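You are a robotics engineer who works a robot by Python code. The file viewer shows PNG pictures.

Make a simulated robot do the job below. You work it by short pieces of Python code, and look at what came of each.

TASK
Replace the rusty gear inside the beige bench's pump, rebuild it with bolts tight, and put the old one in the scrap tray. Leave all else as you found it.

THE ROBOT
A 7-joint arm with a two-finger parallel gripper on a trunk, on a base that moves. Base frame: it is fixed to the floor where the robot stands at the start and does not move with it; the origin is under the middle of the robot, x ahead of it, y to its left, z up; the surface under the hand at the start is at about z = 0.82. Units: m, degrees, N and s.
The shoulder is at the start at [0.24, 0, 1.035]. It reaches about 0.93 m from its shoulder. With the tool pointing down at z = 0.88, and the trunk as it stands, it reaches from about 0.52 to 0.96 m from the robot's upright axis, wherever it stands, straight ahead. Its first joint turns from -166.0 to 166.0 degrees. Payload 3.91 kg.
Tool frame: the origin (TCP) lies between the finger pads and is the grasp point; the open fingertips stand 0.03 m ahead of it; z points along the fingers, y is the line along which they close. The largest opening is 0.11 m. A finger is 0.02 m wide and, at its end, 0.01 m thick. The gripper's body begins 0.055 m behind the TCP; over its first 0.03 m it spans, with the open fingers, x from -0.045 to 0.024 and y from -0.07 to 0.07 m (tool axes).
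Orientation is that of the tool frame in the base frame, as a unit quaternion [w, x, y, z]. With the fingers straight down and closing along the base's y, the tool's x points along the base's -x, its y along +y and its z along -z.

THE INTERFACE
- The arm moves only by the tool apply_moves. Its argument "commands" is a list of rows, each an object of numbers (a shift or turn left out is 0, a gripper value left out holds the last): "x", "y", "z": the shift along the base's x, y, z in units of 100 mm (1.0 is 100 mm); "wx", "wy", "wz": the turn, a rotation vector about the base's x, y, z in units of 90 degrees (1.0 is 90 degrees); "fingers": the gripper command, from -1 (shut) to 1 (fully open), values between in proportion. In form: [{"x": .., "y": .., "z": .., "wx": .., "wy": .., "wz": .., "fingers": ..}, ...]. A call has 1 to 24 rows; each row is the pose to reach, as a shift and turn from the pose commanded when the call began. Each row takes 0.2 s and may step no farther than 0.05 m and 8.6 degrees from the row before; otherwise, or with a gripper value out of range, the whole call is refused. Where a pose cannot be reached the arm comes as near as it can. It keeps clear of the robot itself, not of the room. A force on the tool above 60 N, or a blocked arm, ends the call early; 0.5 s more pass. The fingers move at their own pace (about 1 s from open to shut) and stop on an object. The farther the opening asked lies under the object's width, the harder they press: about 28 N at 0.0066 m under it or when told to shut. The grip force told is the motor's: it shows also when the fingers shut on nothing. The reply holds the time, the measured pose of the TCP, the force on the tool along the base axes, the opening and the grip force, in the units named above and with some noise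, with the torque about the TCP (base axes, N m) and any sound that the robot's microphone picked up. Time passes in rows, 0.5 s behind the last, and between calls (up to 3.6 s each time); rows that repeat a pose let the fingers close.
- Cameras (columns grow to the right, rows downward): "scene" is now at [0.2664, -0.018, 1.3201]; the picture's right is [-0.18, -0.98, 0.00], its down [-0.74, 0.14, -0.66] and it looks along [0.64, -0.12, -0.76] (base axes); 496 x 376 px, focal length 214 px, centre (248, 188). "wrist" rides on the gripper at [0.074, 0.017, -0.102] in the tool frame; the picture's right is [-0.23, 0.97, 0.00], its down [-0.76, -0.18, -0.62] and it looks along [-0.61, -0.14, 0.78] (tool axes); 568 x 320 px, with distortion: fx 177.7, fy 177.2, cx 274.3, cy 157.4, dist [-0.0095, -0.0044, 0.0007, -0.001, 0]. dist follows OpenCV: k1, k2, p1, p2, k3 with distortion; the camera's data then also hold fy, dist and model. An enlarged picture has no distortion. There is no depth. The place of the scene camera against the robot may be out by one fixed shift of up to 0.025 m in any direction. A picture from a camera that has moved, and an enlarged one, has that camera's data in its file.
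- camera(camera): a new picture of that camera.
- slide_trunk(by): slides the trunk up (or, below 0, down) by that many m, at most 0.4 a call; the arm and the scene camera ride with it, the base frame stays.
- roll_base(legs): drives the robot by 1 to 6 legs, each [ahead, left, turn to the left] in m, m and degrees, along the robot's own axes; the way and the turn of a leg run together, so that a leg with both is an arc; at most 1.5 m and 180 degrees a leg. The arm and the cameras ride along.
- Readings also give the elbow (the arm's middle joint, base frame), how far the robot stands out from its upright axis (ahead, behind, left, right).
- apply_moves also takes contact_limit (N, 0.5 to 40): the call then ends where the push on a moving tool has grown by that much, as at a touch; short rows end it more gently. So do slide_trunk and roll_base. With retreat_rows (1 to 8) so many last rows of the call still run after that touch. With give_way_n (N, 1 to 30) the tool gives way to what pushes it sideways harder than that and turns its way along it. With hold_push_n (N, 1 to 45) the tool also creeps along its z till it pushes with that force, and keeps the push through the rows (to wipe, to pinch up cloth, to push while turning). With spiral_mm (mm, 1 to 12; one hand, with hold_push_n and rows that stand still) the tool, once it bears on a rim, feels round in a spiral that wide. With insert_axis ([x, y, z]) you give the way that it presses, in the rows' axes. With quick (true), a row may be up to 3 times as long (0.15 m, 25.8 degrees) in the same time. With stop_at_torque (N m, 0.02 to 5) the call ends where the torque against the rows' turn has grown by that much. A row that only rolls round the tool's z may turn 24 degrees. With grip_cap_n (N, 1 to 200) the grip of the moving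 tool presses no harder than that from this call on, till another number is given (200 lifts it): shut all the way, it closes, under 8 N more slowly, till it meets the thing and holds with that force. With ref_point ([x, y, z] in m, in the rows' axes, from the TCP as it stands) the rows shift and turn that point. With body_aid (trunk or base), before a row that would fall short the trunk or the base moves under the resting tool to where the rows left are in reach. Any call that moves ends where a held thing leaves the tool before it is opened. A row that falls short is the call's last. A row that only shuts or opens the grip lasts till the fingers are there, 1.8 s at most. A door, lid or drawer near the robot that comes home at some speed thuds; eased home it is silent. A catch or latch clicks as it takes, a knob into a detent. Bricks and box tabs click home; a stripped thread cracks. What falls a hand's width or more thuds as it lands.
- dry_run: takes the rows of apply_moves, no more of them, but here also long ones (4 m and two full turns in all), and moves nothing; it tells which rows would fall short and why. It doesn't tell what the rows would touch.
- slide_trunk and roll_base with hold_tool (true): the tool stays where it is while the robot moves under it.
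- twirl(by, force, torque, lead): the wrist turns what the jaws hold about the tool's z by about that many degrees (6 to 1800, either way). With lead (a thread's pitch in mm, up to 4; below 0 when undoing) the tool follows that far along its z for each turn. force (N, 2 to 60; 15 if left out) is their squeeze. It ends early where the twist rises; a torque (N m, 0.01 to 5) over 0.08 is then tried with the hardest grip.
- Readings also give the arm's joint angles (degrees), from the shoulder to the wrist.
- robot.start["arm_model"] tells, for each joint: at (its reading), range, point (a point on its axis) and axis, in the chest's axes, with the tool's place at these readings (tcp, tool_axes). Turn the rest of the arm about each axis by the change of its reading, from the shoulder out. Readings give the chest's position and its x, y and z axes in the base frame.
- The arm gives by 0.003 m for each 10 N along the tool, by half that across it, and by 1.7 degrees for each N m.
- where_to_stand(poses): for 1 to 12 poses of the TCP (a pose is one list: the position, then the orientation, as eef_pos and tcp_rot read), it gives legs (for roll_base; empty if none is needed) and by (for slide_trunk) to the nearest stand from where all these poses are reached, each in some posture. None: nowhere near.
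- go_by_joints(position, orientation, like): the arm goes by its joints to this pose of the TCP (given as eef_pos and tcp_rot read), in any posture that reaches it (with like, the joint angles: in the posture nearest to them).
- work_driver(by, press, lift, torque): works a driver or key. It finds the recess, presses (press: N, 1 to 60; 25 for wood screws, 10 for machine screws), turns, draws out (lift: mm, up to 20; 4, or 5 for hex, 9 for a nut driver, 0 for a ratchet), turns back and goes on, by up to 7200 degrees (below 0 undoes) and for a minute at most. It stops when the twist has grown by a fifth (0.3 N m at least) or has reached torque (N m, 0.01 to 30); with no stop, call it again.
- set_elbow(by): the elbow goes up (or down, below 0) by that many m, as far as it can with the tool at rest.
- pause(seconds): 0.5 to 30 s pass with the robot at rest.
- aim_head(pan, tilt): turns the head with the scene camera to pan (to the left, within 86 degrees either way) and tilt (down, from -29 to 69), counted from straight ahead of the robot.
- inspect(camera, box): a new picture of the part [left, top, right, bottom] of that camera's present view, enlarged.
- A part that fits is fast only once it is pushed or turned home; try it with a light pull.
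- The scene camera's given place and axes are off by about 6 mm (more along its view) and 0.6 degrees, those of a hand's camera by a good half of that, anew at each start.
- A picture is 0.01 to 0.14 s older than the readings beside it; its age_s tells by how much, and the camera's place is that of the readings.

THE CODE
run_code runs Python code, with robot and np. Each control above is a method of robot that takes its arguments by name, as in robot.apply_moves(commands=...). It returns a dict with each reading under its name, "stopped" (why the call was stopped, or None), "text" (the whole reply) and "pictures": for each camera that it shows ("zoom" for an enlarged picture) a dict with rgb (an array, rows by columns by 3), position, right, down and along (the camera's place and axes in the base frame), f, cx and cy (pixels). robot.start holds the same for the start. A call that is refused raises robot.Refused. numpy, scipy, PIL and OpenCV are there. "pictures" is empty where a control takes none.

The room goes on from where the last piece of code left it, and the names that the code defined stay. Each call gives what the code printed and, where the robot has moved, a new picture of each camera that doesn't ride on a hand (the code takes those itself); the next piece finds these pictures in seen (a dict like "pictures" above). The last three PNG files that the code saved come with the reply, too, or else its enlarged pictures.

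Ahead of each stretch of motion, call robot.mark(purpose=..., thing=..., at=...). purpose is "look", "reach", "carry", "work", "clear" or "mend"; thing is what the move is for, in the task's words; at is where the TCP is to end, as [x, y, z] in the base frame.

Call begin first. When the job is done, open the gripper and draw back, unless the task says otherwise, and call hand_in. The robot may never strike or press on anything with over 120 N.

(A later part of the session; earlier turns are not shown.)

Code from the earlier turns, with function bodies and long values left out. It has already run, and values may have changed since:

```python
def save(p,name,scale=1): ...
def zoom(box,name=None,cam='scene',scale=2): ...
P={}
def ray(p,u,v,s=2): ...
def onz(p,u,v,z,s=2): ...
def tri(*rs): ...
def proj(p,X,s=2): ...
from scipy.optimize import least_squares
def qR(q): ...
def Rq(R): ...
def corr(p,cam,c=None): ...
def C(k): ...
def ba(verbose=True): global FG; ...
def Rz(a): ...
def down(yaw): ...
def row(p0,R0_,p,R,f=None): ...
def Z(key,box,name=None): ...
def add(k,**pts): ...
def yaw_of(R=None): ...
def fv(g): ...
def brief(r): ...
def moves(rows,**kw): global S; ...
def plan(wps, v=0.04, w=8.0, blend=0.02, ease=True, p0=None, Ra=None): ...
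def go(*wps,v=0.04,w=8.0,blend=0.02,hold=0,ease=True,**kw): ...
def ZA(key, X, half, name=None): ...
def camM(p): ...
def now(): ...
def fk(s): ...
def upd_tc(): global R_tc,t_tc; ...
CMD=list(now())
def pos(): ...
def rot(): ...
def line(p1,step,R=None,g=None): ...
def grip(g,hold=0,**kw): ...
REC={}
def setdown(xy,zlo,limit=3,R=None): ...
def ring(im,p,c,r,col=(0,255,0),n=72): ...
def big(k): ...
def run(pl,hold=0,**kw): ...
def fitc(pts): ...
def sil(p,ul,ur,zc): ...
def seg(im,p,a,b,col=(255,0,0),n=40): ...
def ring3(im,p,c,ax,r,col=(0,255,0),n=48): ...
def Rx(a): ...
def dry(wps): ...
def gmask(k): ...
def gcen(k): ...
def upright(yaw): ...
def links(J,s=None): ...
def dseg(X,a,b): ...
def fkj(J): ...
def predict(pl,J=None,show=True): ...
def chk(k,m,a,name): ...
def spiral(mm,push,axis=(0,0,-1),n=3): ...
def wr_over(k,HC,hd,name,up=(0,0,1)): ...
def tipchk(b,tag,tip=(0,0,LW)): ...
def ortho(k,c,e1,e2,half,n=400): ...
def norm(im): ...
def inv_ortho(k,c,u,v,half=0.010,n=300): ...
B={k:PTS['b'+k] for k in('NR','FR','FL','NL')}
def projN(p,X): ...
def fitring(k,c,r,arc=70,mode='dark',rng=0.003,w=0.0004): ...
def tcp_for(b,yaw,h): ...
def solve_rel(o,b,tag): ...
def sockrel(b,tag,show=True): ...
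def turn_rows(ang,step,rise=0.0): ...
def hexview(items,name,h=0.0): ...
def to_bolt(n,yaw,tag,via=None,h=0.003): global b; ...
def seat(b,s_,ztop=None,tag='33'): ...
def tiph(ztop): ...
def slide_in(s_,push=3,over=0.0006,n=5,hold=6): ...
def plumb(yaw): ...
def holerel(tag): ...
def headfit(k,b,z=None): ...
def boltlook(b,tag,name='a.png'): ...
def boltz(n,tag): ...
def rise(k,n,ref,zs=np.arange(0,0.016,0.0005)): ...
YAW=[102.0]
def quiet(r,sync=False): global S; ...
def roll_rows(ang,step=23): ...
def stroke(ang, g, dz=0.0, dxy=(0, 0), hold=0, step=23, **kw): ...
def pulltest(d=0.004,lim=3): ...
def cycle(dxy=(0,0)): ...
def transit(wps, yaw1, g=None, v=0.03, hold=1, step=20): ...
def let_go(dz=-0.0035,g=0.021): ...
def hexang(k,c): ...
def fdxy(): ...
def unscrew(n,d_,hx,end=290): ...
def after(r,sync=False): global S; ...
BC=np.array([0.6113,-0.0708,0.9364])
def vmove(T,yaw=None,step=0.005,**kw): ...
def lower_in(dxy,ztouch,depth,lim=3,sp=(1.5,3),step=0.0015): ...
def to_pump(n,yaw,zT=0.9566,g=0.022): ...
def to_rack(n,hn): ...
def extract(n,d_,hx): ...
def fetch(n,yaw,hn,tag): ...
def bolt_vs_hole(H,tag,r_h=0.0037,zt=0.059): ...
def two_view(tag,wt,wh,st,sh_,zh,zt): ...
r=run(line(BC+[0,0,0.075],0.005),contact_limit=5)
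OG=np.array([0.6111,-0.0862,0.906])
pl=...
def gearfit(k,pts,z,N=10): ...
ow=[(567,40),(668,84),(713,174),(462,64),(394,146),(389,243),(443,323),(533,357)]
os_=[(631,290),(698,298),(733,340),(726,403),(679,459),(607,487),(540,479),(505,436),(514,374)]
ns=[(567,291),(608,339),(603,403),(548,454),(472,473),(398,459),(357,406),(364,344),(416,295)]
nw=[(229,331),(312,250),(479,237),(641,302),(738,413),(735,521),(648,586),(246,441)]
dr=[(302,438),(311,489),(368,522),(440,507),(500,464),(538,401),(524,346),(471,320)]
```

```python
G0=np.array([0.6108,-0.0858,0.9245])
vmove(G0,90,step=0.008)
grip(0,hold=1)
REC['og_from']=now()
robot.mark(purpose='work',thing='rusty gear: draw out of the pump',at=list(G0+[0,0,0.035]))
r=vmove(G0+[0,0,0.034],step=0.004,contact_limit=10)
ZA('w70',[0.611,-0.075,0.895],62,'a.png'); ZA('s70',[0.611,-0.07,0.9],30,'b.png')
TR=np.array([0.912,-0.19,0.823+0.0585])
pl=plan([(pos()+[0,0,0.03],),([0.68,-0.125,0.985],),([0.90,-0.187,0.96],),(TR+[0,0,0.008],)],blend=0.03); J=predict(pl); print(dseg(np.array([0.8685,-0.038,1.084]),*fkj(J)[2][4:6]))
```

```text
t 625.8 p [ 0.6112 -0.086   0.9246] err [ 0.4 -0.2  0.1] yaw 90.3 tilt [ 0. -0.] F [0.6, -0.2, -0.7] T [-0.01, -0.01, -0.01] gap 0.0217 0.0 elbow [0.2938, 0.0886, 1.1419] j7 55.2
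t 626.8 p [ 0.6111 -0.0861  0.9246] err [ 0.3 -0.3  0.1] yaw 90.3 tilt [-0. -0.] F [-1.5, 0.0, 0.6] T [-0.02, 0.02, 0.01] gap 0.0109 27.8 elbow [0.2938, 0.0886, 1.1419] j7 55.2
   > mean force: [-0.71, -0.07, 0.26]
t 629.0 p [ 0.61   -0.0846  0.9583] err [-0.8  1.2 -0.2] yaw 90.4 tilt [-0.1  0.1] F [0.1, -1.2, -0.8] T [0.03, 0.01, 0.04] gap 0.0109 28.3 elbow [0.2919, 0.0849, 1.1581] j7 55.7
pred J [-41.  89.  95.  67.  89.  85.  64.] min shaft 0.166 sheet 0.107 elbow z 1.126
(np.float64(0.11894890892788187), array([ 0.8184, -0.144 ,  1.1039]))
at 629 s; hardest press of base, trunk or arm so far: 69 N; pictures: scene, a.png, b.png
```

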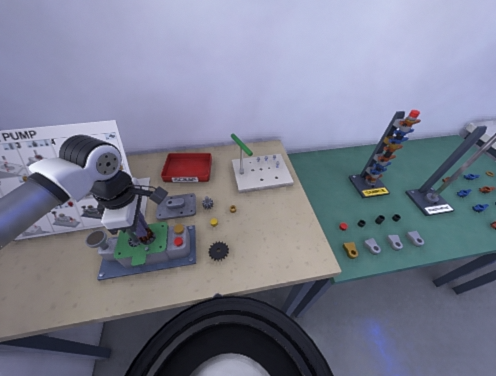

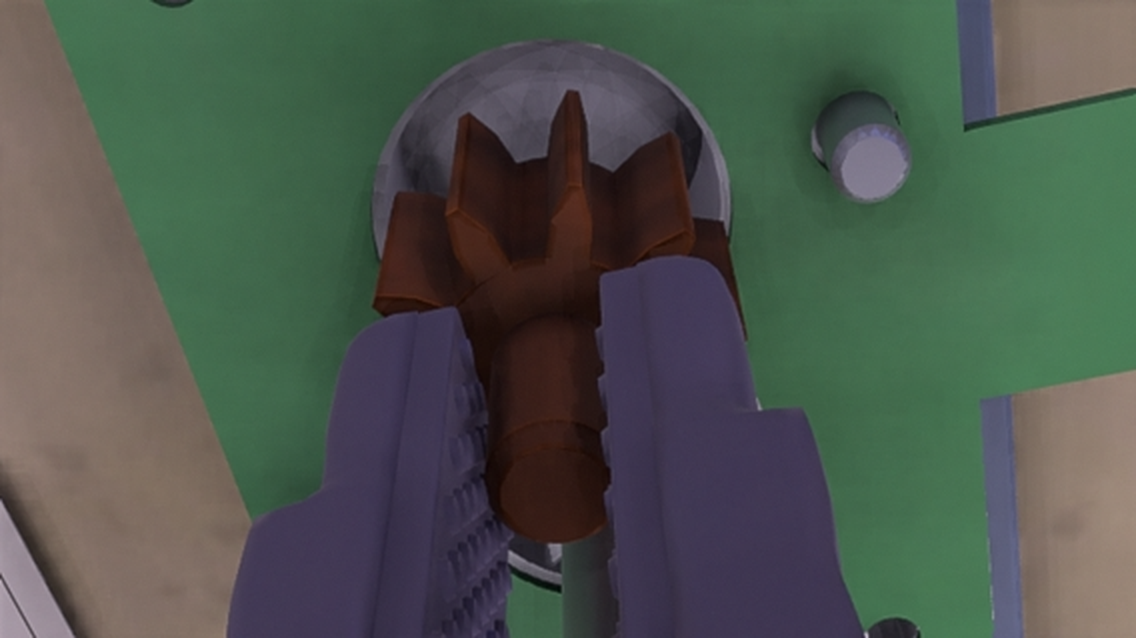

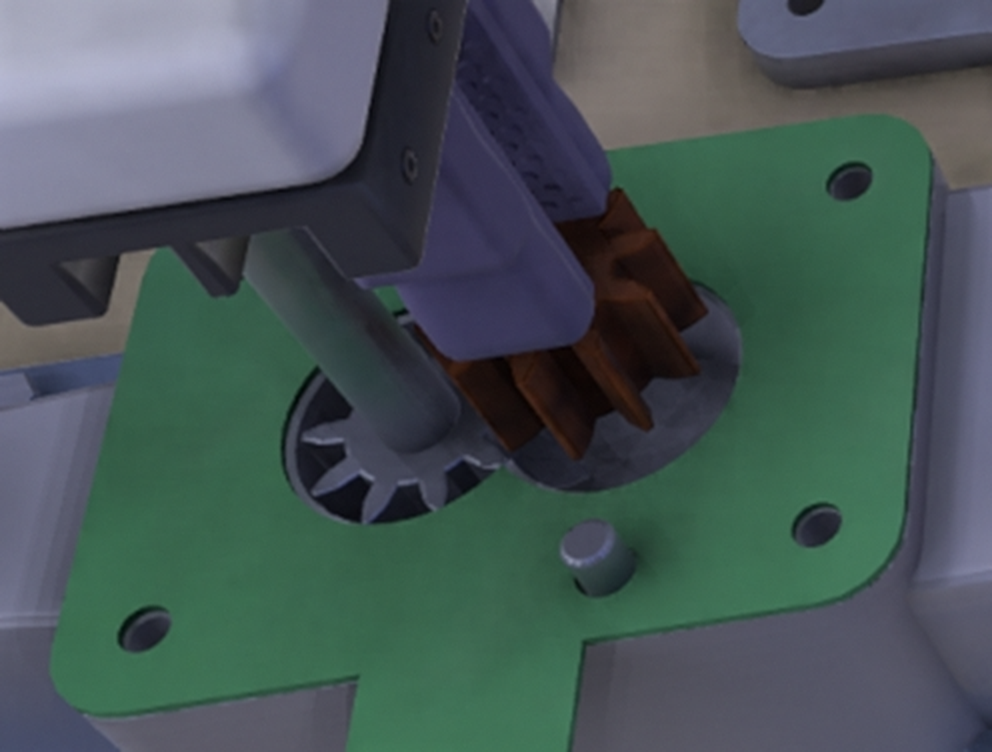

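```python
robot.mark(purpose='carry',thing='rusty gear: into the scrap tray',at=list(TR))
run(pl)
run(line(TR-[0,0,0.008],0.0015),contact_limit=3)
ZA('s71',[0.92,-0.18,0.84],35,'b.png')
NG=np.array([0.7434,-0.2393,0.82+0.0585])
robot.mark(purpose='reach',thing='new gear, by its stub',at=list(NG))
grip(0.024)
pl=plan([(pos()+[0,0,0.045],),([NG[0]+0.01,NG[1]+0.003,0.93],down(81.3)),(NG+[0,0,0.027],)],blend=0.02,v=0.035); predict(pl); run(pl,hold=1); YAW[0]=81.3
ZA('w72',NG-[0,0,0.03],40,'a.png'); ZA('s72',[0.611,-0.07,0.9],30,'c.png');
```

```text
t 631.9 p [ 0.9102 -0.1925  0.8891] err [-1.8 -2.5 -0.4] yaw 90.3 tilt [0. 0.] F [-0.3, 0.4, -2.2] T [-0.03, -0.01, -0.03] gap 0.0109 27.6 elbow [0.575, -0.0633, 1.1224] j7 63.1
t 633.9 p [ 0.9121 -0.1908  0.8832] err [ 0.1 -0.8 -0. ] yaw 90.2 tilt [0.  0.1] F [0.1, 0.1, 0.4] T [0.02, 0.04, -0.03] gap 0.0109 27.6 elbow [0.5778, -0.063, 1.119] j7 63.3
   > stopped in row 7: the force on the tool changed by as much as was asked; the commanded pose now lies on the ro
t 634.6 p [ 0.9114 -0.1907  0.884 ] err [-0.6 -0.7  0.8] yaw 90.3 tilt [0.1 0.1] F [0.1, 0.3, 0.7] T [0.02, 0.01, 0.02] gap 0.024 0.1 elbow [0.5778, -0.063, 1.119] j7 63.1
   > mean force: [-0.28, -0.18, -0.06]
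pred J [-60.  93.  96. 111.  90.  84.  47.] min shaft 0.175 sheet 0.109 elbow z 1.135
t 636.9 p [ 0.7421 -0.2403  0.9036] err [-1.3 -1.  -1.9] yaw 81.4 tilt [-0.1 -0.1] F [-0.4, -0.1, 0.6] T [0.0, -0.01, 0.02] gap 0.024 0.1 elbow [0.4909, 0.0188, 1.1454] j7 46.9
at 637 s; hardest press of base, trunk or arm so far: 69 N; pictures: scene, b.png, a.png, c.png
```

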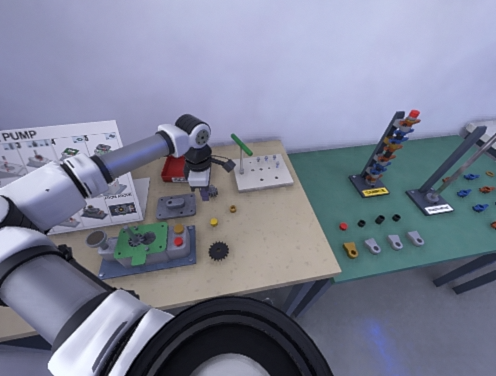

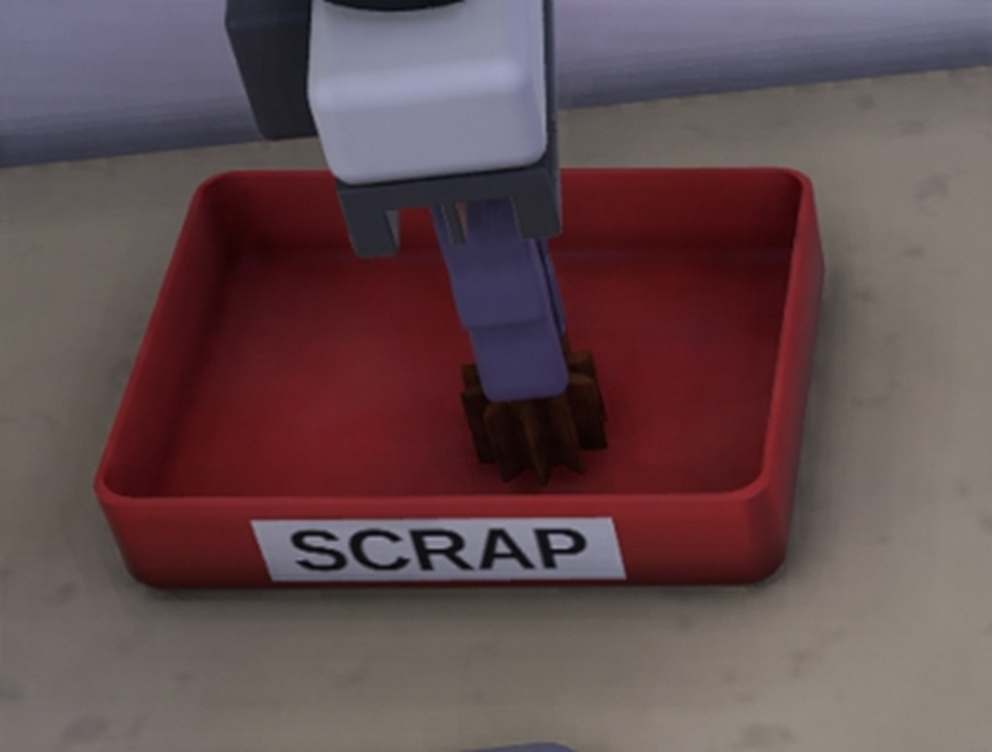

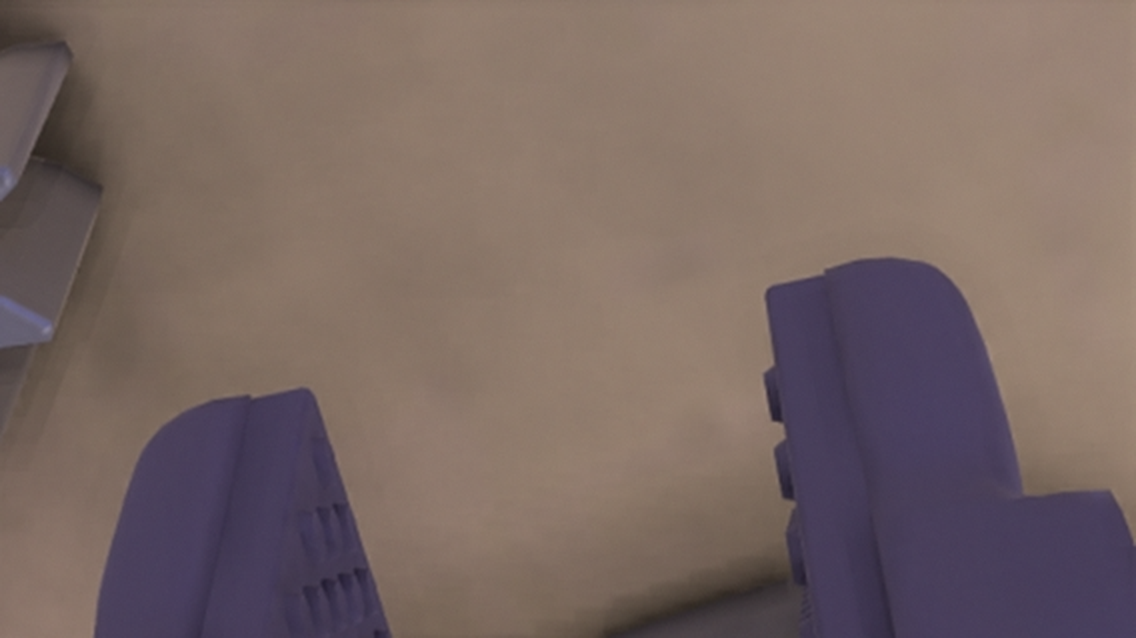

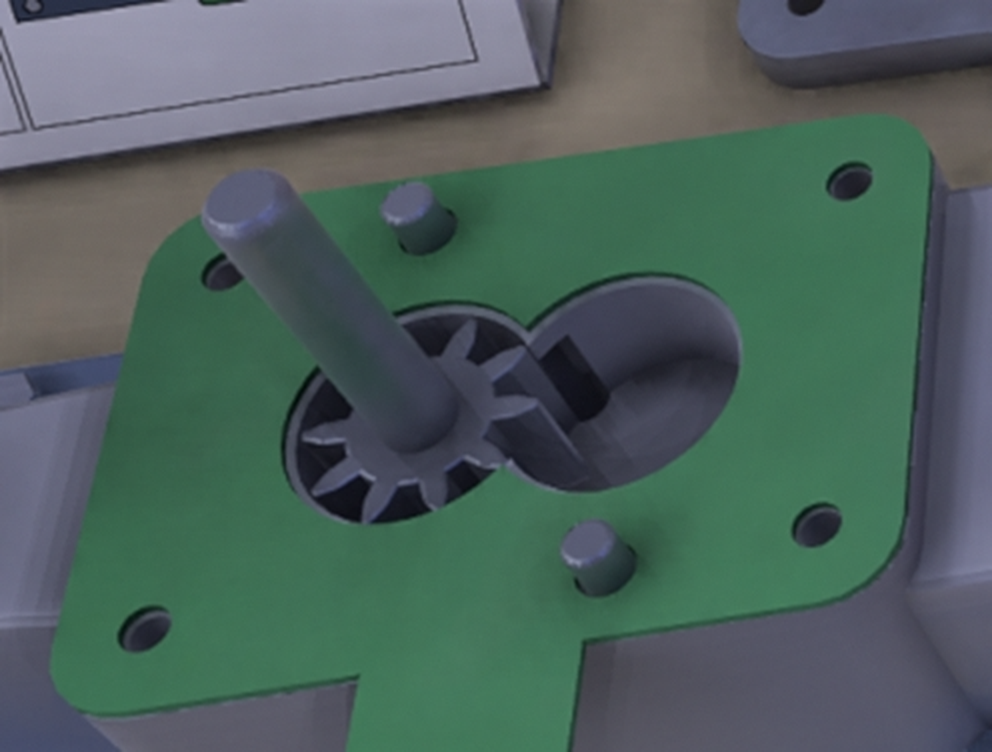

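```python
Z('w73',[120,40,420,209],'a.png'); ZA('s73',[0.78,-0.24,0.84],42,'b.png'); ZA('s73t',[0.92,-0.18,0.84],35,'c.png');
```

```text
at 637 s; hardest press of base, trunk or arm so far: 69 N; pictures: a.png, b.png, c.png
```

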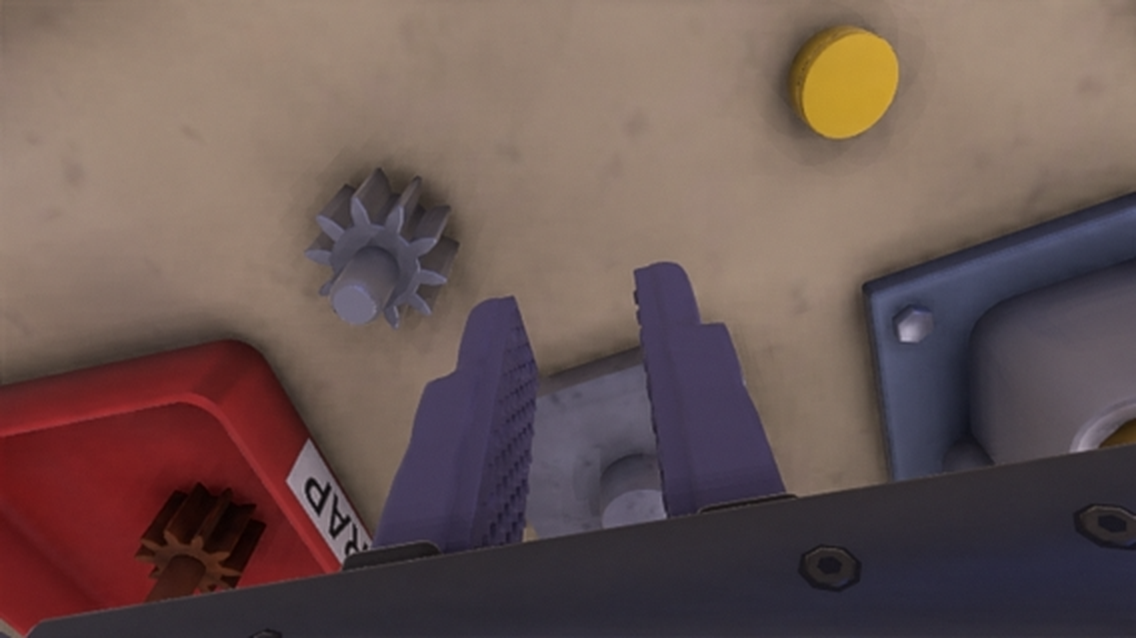

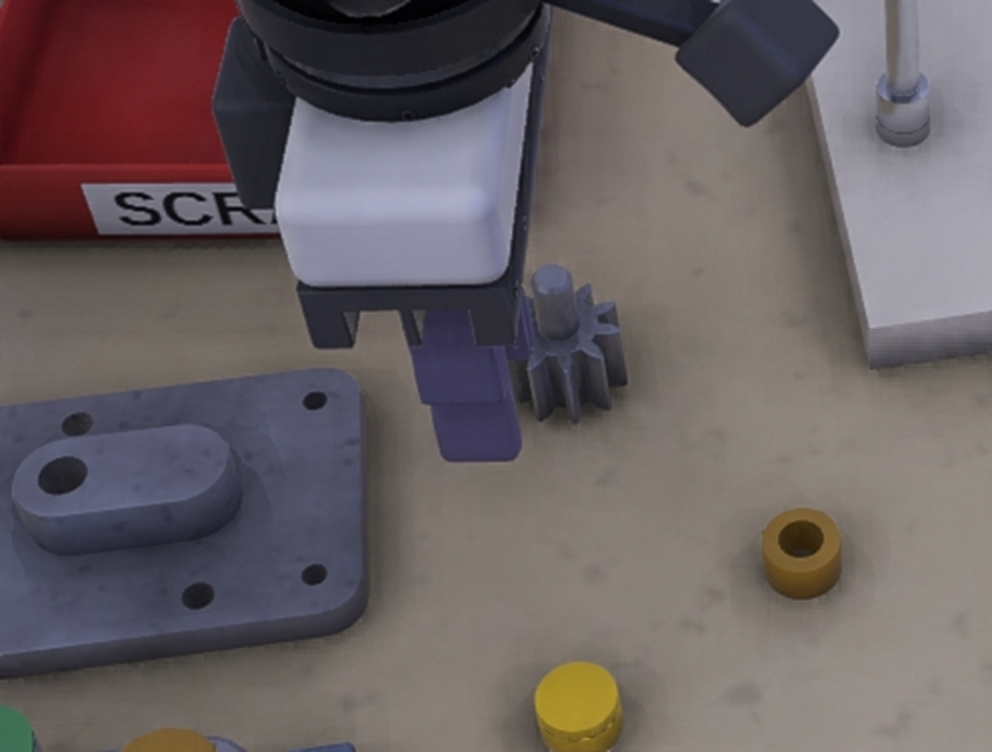

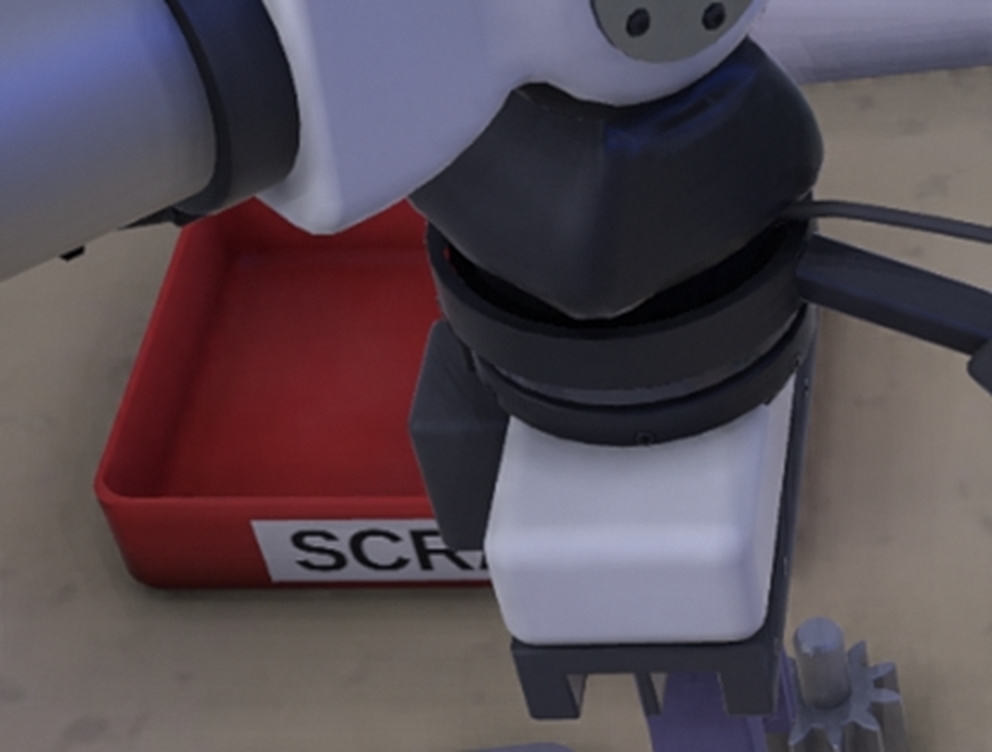

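```python
c=onz(C('w73'),378,258,0.844); print(c)
ZA('w74',c,30,'a.png'); ZA('s74',c,21,'b.png');
```

```text
[ 0.7896 -0.2618  0.844 ]
at 637 s; hardest press of base, trunk or arm so far: 69 N; pictures: a.png, b.png
```

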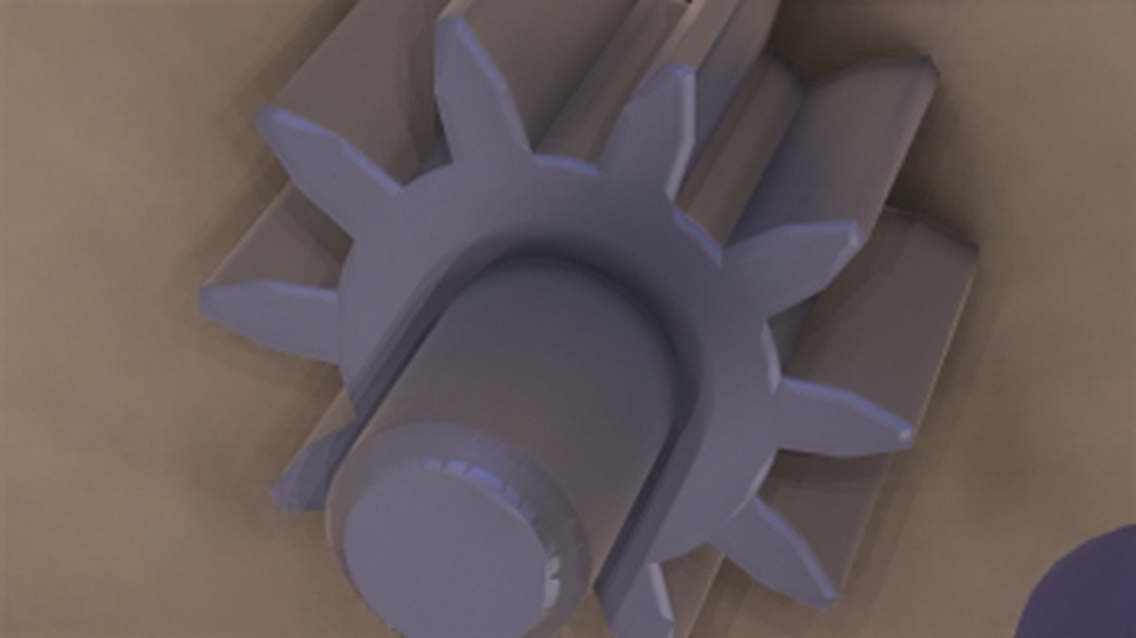

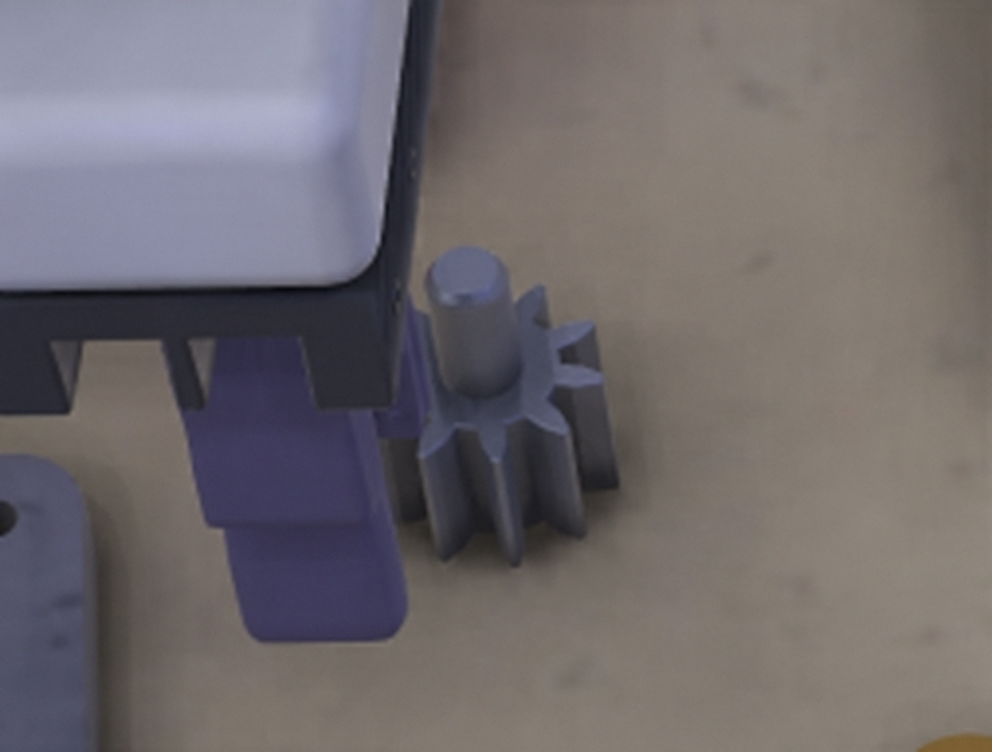

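```python
c1,_,ph=gearfit('w74',[(275,502),(199,302),(262,113),(446,17),(685,66),(860,232),(913,438),(831,602)],0.844)
c2,_,ph2=gearfit('s74',[(540,286),(593,323),(601,379),(566,432),(496,459),(421,456)],0.844)
NG=np.array([(2*c1[0]+c2[0])/3,(2*c1[1]+c2[1])/3,0.8785]); yg=90.3-(((35.8-ph)+18)%36-18)-0.2; print(NG,yg)
robot.mark(purpose='reach',thing='new gear, by its stub',at=list(NG))
pl=plan([(NG+[-0.003,0.001,0.032],down(yg)),(NG+[0,0,0.022],)],blend=0.01,v=0.02); run(pl,hold=1); YAW[0]=yg
ZA('w75',NG-[0,0,0.03],40,'a.png');
```

```text
w74 z 0.844 c [ 0.7914 -0.2599] r 0.0177 phase 2.3 spread [-0.2  0.1  0.1  0.4 -0.3 -0.3 -0.1  0.3]
s74 z 0.844 c [ 0.7919 -0.2593] r 0.0177 phase 2.3 spread [ 0.3 -0.3 -0.5 -0.2  0.2  0.6]
[ 0.7916 -0.2597  0.8785] 92.64983601985905
t 638.3 p [ 0.7889 -0.2607  0.9   ] err [-2.7 -1.  -0.5] yaw 92.7 tilt [ 0.1 -0.1] F [0.1, 0.5, 0.7] T [-0.02, -0.01, 0.02] gap 0.024 0.1 elbow [0.5266, -0.0125, 1.1405] j7 38.0
at 638 s; hardest press of base, trunk or arm so far: 69 N; pictures: scene, a.png
```

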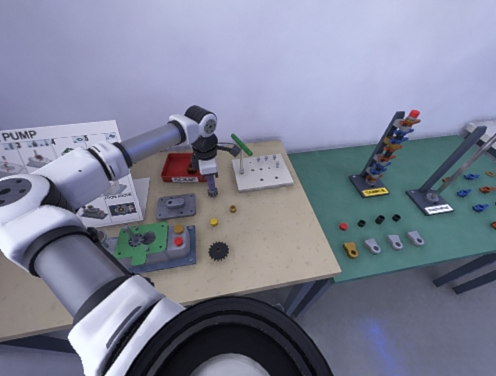

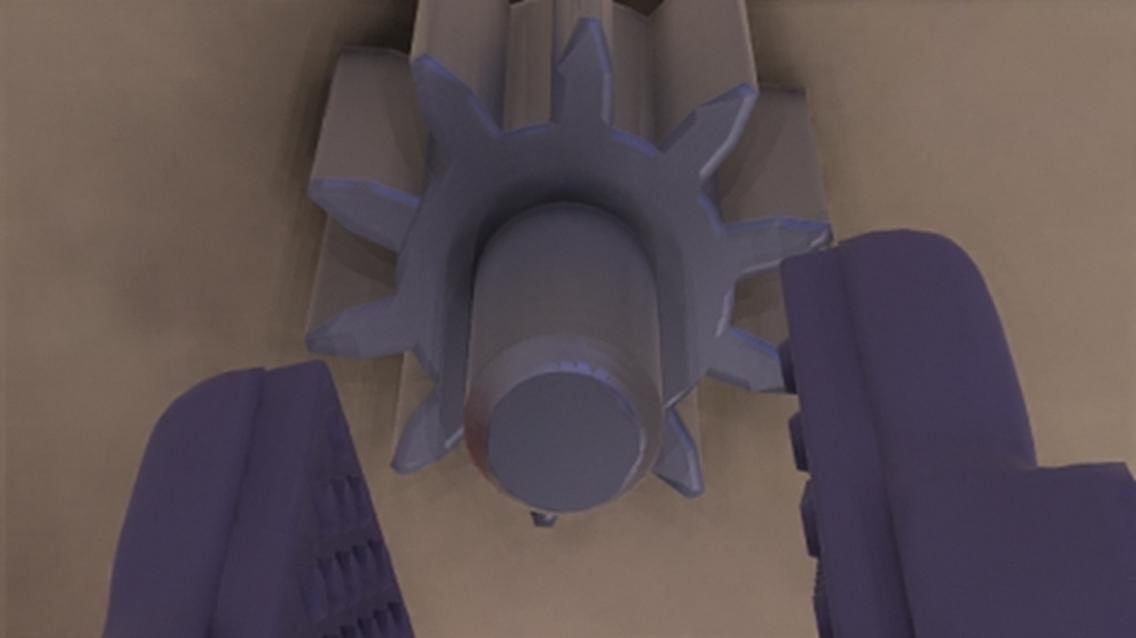

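```python
c1,_,ph=gearfit('w75',[(396,470),(306,343),(309,186),(418,56),(591,16),(752,87),(831,232),(697,495),(543,526)],0.844)
e=now()[0][:2]-c1; print('hand - gear',e)
vmove([pos()[0]-0.7*e[0],pos()[1]-0.7*e[1],0.8785],step=0.007)
grip(0,hold=1)
robot.mark(purpose='carry',thing='new gear: into the pump',at=list(G0))
pl=plan([(pos()+[0,0,0.07],),([0.75,-0.215,0.99],),([0.622,-0.098,0.99],down(90.2)),(G0+[0,0,0.055],),(G0+[0,0,0.030],)],blend=0.025,v=0.035); predict(pl); run(pl,hold=2); YAW[0]=90.2
ZA('w76',[0.611,-0.082,0.895],50,'a.png'); ZA('s76',[0.611,-0.08,0.9],21,'b.png');
```

```text
w75 z 0.844 c [ 0.7913 -0.2598] r 0.0178 phase 2.3 spread [-0.  -0.1  0.2 -0.1 -0.1 -0.  -0.1  0.1  0.1]
hand - gear [-0.0024 -0.0009]
t 639.4 p [ 0.7911 -0.2602  0.8781] err [-2.1 -1.1 -0.4] yaw 92.7 tilt [ 0.1 -0.1] F [0.0, -0.3, 0.4] T [-0.02, 0.02, 0.03] gap 0.024 0.0 elbow [0.5329, -0.0129, 1.1306] j7 38.2
t 640.1 p [ 0.7912 -0.2603  0.8781] err [-2.  -1.2 -0.4] yaw 92.7 tilt [ 0.1 -0.1] F [0.0, 0.2, -0.3] T [0.06, -0.02, 0.01] gap 0.0108 28.0 elbow [0.5329, -0.0129, 1.1306] j7 38.2
   > mean force: [0.08, -0.17, -0.43]
pred J [-94.  95.  89. 128.  85.  88.  56.] min shaft 0.178 sheet 0.184 elbow z 1.147
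t 643.0 p [ 0.6094 -0.0876  0.9552] err [-1.4 -1.8  0.7] yaw 90.3 tilt [-0.1 -0.1] F [-0.2, -0.2, -2.1] T [0.02, 0.02, 0.0] gap 0.0108 27.7 elbow [0.2943, 0.0858, 1.1548] j7 55.5
   > mean force: [-0.12, -0.11, -2.03]
at 643 s; hardest press of base, trunk or arm so far: 69 N; pictures: scene, a.png, b.png
```

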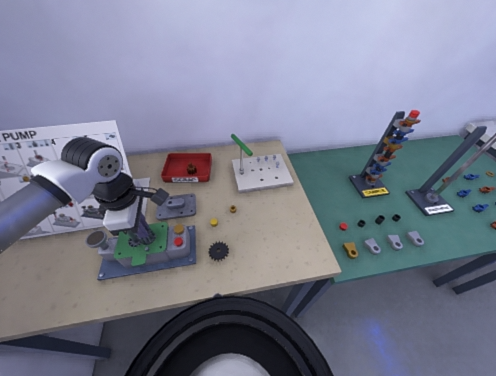

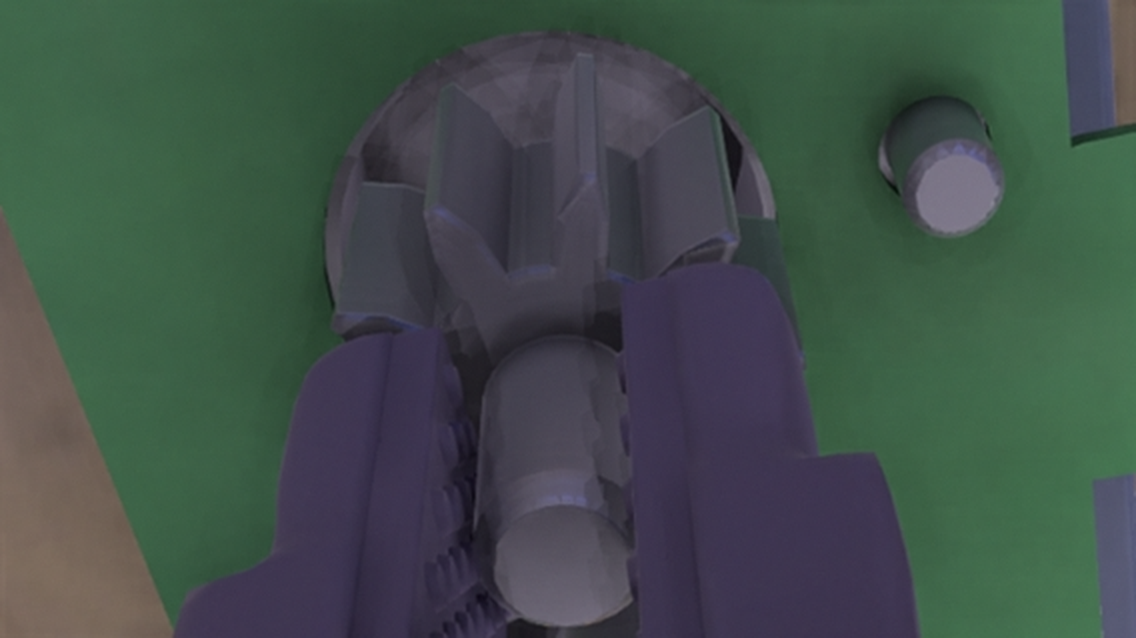

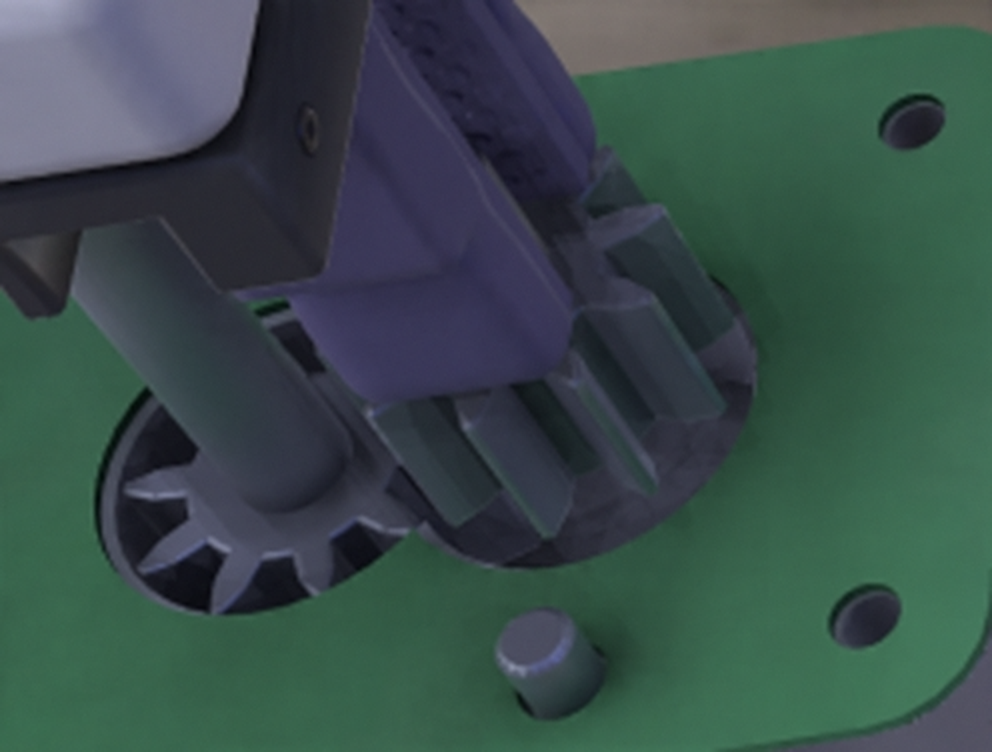

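```python
def gearfix(k,pts,z,r=0.0177):
    X=np.array([onz(C(k),u,v,z) for u,v in pts])[:,:2]; s=least_squares(lambda c:np.linalg.norm(X-c,axis=1)-r,now()[0][:2]); a=np.arctan2(*(X-s.x).T[::-1]); ph=np.degrees(np.angle(np.exp(10j*a).mean()))/10
    print(k,s.x,'phase %.1f'%ph,(s.fun*1e3).round(2)); return s.x
zd=0.9013
rimc,rr=fitc([onz(C('w69'),u,v,0.890) for u,v in[(553,38),(379,205),(719,180),(428,84),(672,80),(402,283),(450,336)]]); print('pocket',rimc,rr)
dw69=onz(C('w69'),877,166,zd)[:2]; dw76=onz(C('w76'),954,194,zd)[:2]; ds68=onz(C('s68'),587,543,zd)[:2]; ds76=onz(C('s76'),533,640,zd)[:2]
tw=(np.array([0.61065,-0.0858])+rimc)/2-dw69; ts=np.array([0.6112,-0.0857])-ds68+(rimc-[0.61065,-0.0858])/2
z=now()[0][2]
o={'w':(gearfix('w76',[(363,183),(449,86),(584,55),(711,107),(776,218)],z-0.0585)+gearfix('w76',[(333,325),(428,213),(589,180),(735,240)],z-0.0345))/2-dw76-tw,
   's':(gearfix('s76',[(456,525),(547,538),(654,491),(722,412),(733,335)],z-0.0585)+gearfix('s76',[(370,412),(463,423),(573,379),(652,296),(664,207),(607,148)],z-0.0345))/2-ds76-ts}
print(o); s_=solve_rel(o,np.array([0.611,-0.086,0.885]),'76')
```

```text
pocket [ 0.6107 -0.0856] 0.018186643506468248
w76 [ 0.6098 -0.087 ] phase 0.2 [ 0.15 -0.03 -0.09  0.04  0.11]
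w76 [ 0.6103 -0.0866] phase -0.3 [ 0.06  0.04 -0.16  0.13]
s76 [ 0.6109 -0.0863] phase -0.7 [-0.15  0.1  -0.05  0.1  -0.15]
s76 [ 0.6117 -0.0863] phase -0.8 [ 0.07 -0.18 -0.29  0.25  0.23 -0.43]
{'w': array([-0.0009, -0.0006]), 's': array([-0.0002, -0.0009])}
rel xy, dz (mm) [-1.02 -1.37  1.34] resid [0.16]
at 643 s; hardest press of base, trunk or arm so far: 69 N; pictures: none, as the robot has not moved
```

```python
CMD[0]=CMD[0]+[-0.001,-0.001,0]
d=lower_in((0.0009,0.0011),0.9485,0.024,lim=4,sp=(1.5,4))
ZA('w77',[0.611,-0.082,0.895],50,'a.png'); ZA('s77',[0.611,-0.08,0.9],21,'b.png');
```

```text
t 648.3 p [ 0.61   -0.0855  0.9229] err [-0.7  0.2  0. ] yaw 90.3 tilt [ 0.1 -0.1] F [-1.2, 0.3, -0.3] T [0.0, -0.01, 0.01] gap 0.0108 27.8 elbow [0.2927, 0.0845, 1.1416] j7 55.6
   > stopped in row 24: the force on the tool changed by as much as was asked; the commanded pose now lies on the r
sunk 25.6
at 648 s; hardest press of base, trunk or arm so far: 69 N; pictures: scene, a.png, b.png
```

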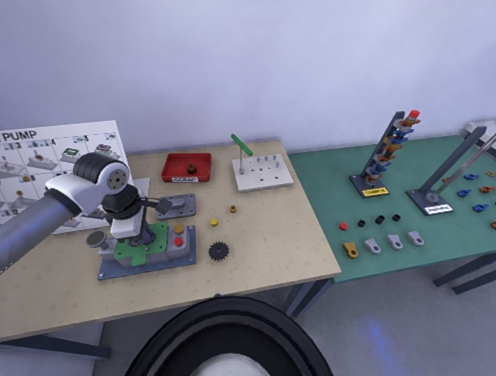

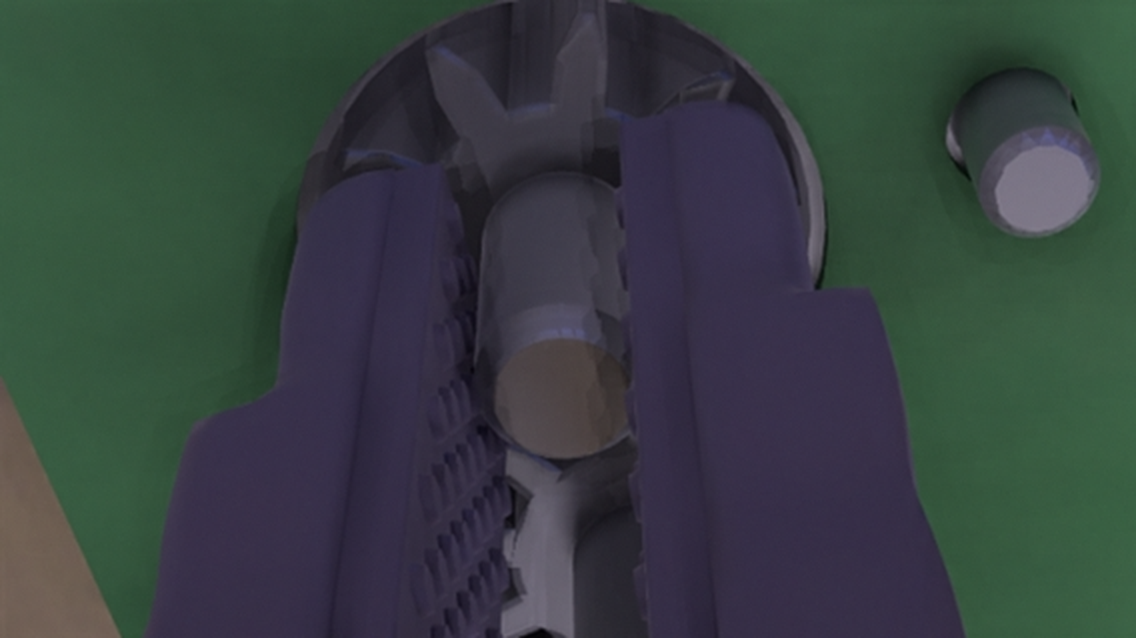

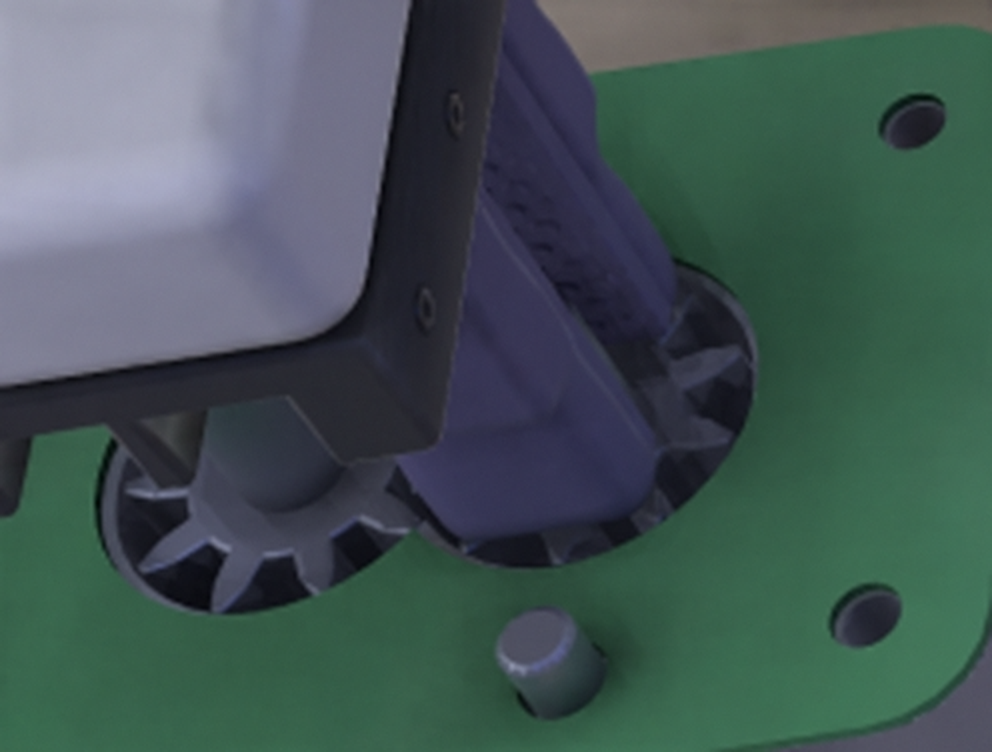

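```python
CP=REC['cov_at'][0][0].copy()
robot.mark(purpose='reach',thing='pump cover, by its boss',at=list(CP))
grip(0.021)
pl=plan([(pos()+[0,0,0.04],),([0.635,-0.102,0.975],None,0.04),([CP[0]-0.005,CP[1],0.95],down(90.3)),(CP+[0,0,0.03],)],blend=0.025,v=0.035); predict(pl); run(pl,hold=1); YAW[0]=90.3
ZA('s78',[0.611,-0.07,0.9],30,'b.png'); Z('w78',[180,20,380,170],'a.png')
def covholes(k,zc,ctr,names=('NR','FR','dw')):
    out={}
    for n in names:
        m={'dw':np.array([0.5784,-0.0884]),'dw2':np.array([0.6438,-0.0533])}.get(n); m=B[n][:2] if m is None else m
        c,sc=fitring(k,np.r_[m-[0.6113,-0.0715]+ctr,zc],0.0044 if n[0]=='d' else 0.0036,180,mode='hole',rng=0.003,w=0.00025); out[n]=c[:2]; print(k,n,c,'%.2f'%sc)
    return out
h68=covholes('w68',0.8658-0.033,CP[:2]); h78=covholes('w78',0.8658-0.033,CP[:2]); print(now()[0])
```

```text
t 649.1 p [ 0.6107 -0.083   0.9237] err [0.  2.7 0.9] yaw 90.3 tilt [ 0.1 -0. ] F [0.4, -0.7, -0.4] T [0.0, 0.01, 0.03] gap 0.0209 0.1 elbow [0.2925, 0.0908, 1.1402] j7 55.8
   > mean force: [-0.84, -0.39, -0.03]
pred J [-68.  90.  95. 105.  91.  85.  53.] min shaft 0.159 sheet 0.134 elbow z 1.134
t 651.5 p [ 0.7549 -0.1395  0.8954] err [ 0.2 -0.3 -0.4] yaw 90.3 tilt [-0.  -0.1] F [0.0, -0.6, -0.2] T [-0.01, 0.02, 0.0] gap 0.0402 0.0 elbow [0.4421, 0.0479, 1.1317] j7 52.8
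w68 NR [ 0.7235 -0.1865  0.8328] 0.25
w68 FR [ 0.7852 -0.1876  0.8328] 0.25
w68 dw [ 0.7219 -0.1555  0.8328] 0.25
w78 NR [ 0.724  -0.1858  0.8328] 0.25
w78 FR [ 0.7855 -0.1869  0.8328] 0.25
w78 dw [ 0.7224 -0.155   0.8328] 0.25
[ 0.7549 -0.1395  0.8954]
at 652 s; hardest press of base, trunk or arm so far: 69 N; pictures: scene, b.png, a.png
```

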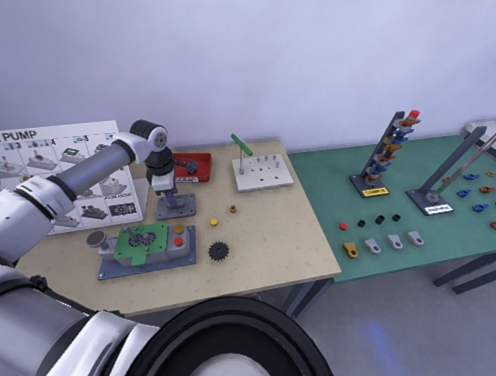

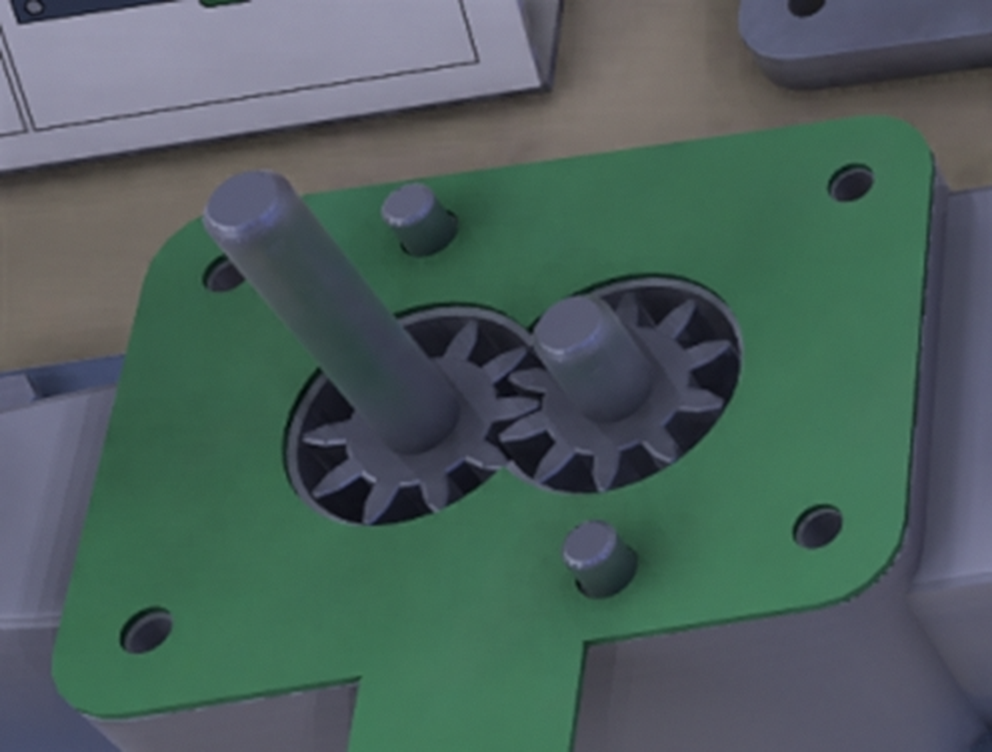

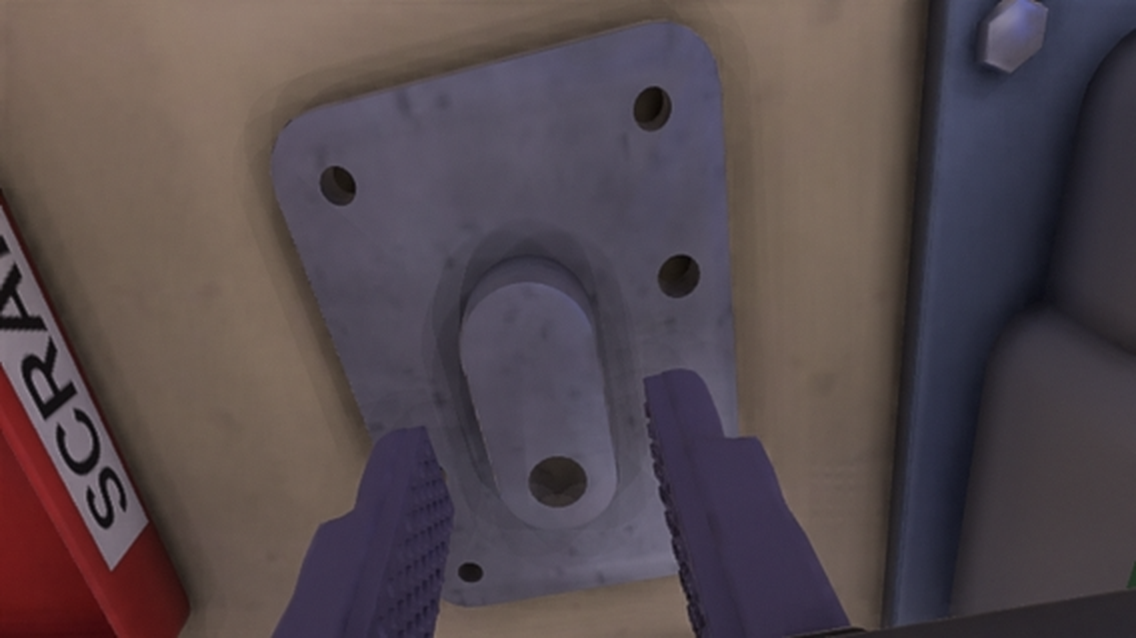

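```python
vmove(CP+[0.0001,0.0006,0.0002],step=0.008)
grip(0,hold=1)
Z('w79',[180,20,380,170]); robot.mark(purpose='carry',thing='pump cover: back onto the pump',at=list(BC))
TC=np.array([0.6108,-0.0714,1.009])
pl=plan([(pos()+[0,0,0.11],),([0.72,-0.125,1.025],),(TC+[0,0,0.022],down(90.3)),(TC,)],blend=0.025,v=0.035); predict(pl); run(pl,hold=2)
Z('w80',[180,0,380,170],'a.png'); ZA('s80',[0.611,-0.07,0.925],45,'b.png'); save(P['w67'],'c.png',2)
```

```text
t 652.7 p [ 0.7557 -0.1386  0.866 ] err [0.9 0.  0. ] yaw 90.3 tilt [ 0.1 -0.1] F [0.9, 0.3, 0.8] T [-0.01, 0.01, 0.01] gap 0.0402 0.0 elbow [0.4479, 0.0462, 1.1212] j7 53.0
t 653.6 p [ 0.7556 -0.1386  0.866 ] err [0.8 0.  0. ] yaw 90.3 tilt [ 0.  -0.1] F [0.9, 0.2, -0.3] T [-0.18, 0.1, 0.04] gap 0.0266 27.9 elbow [0.4479, 0.0462, 1.1212] j7 53.0
   > mean force: [-0.15, 0.16, -0.09]
pred J [-95.  97.  81. 125.  79.  93.  59.] min shaft 0.152 sheet 0.129 elbow z 1.133
t 656.3 p [ 0.6098 -0.0706  1.0087] err [-1.   0.8 -0.3] yaw 90.2 tilt [ 0.  -0.1] F [-0.4, -0.2, -3.8] T [0.0, -0.03, 0.0] gap 0.0266 27.9 elbow [0.2854, 0.0851, 1.1759] j7 58.8
   > mean force: [0.37, 0.35, -4.42]
at 656 s; hardest press of base, trunk or arm so far: 69 N; pictures: scene, a.png, b.png, c.png
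```

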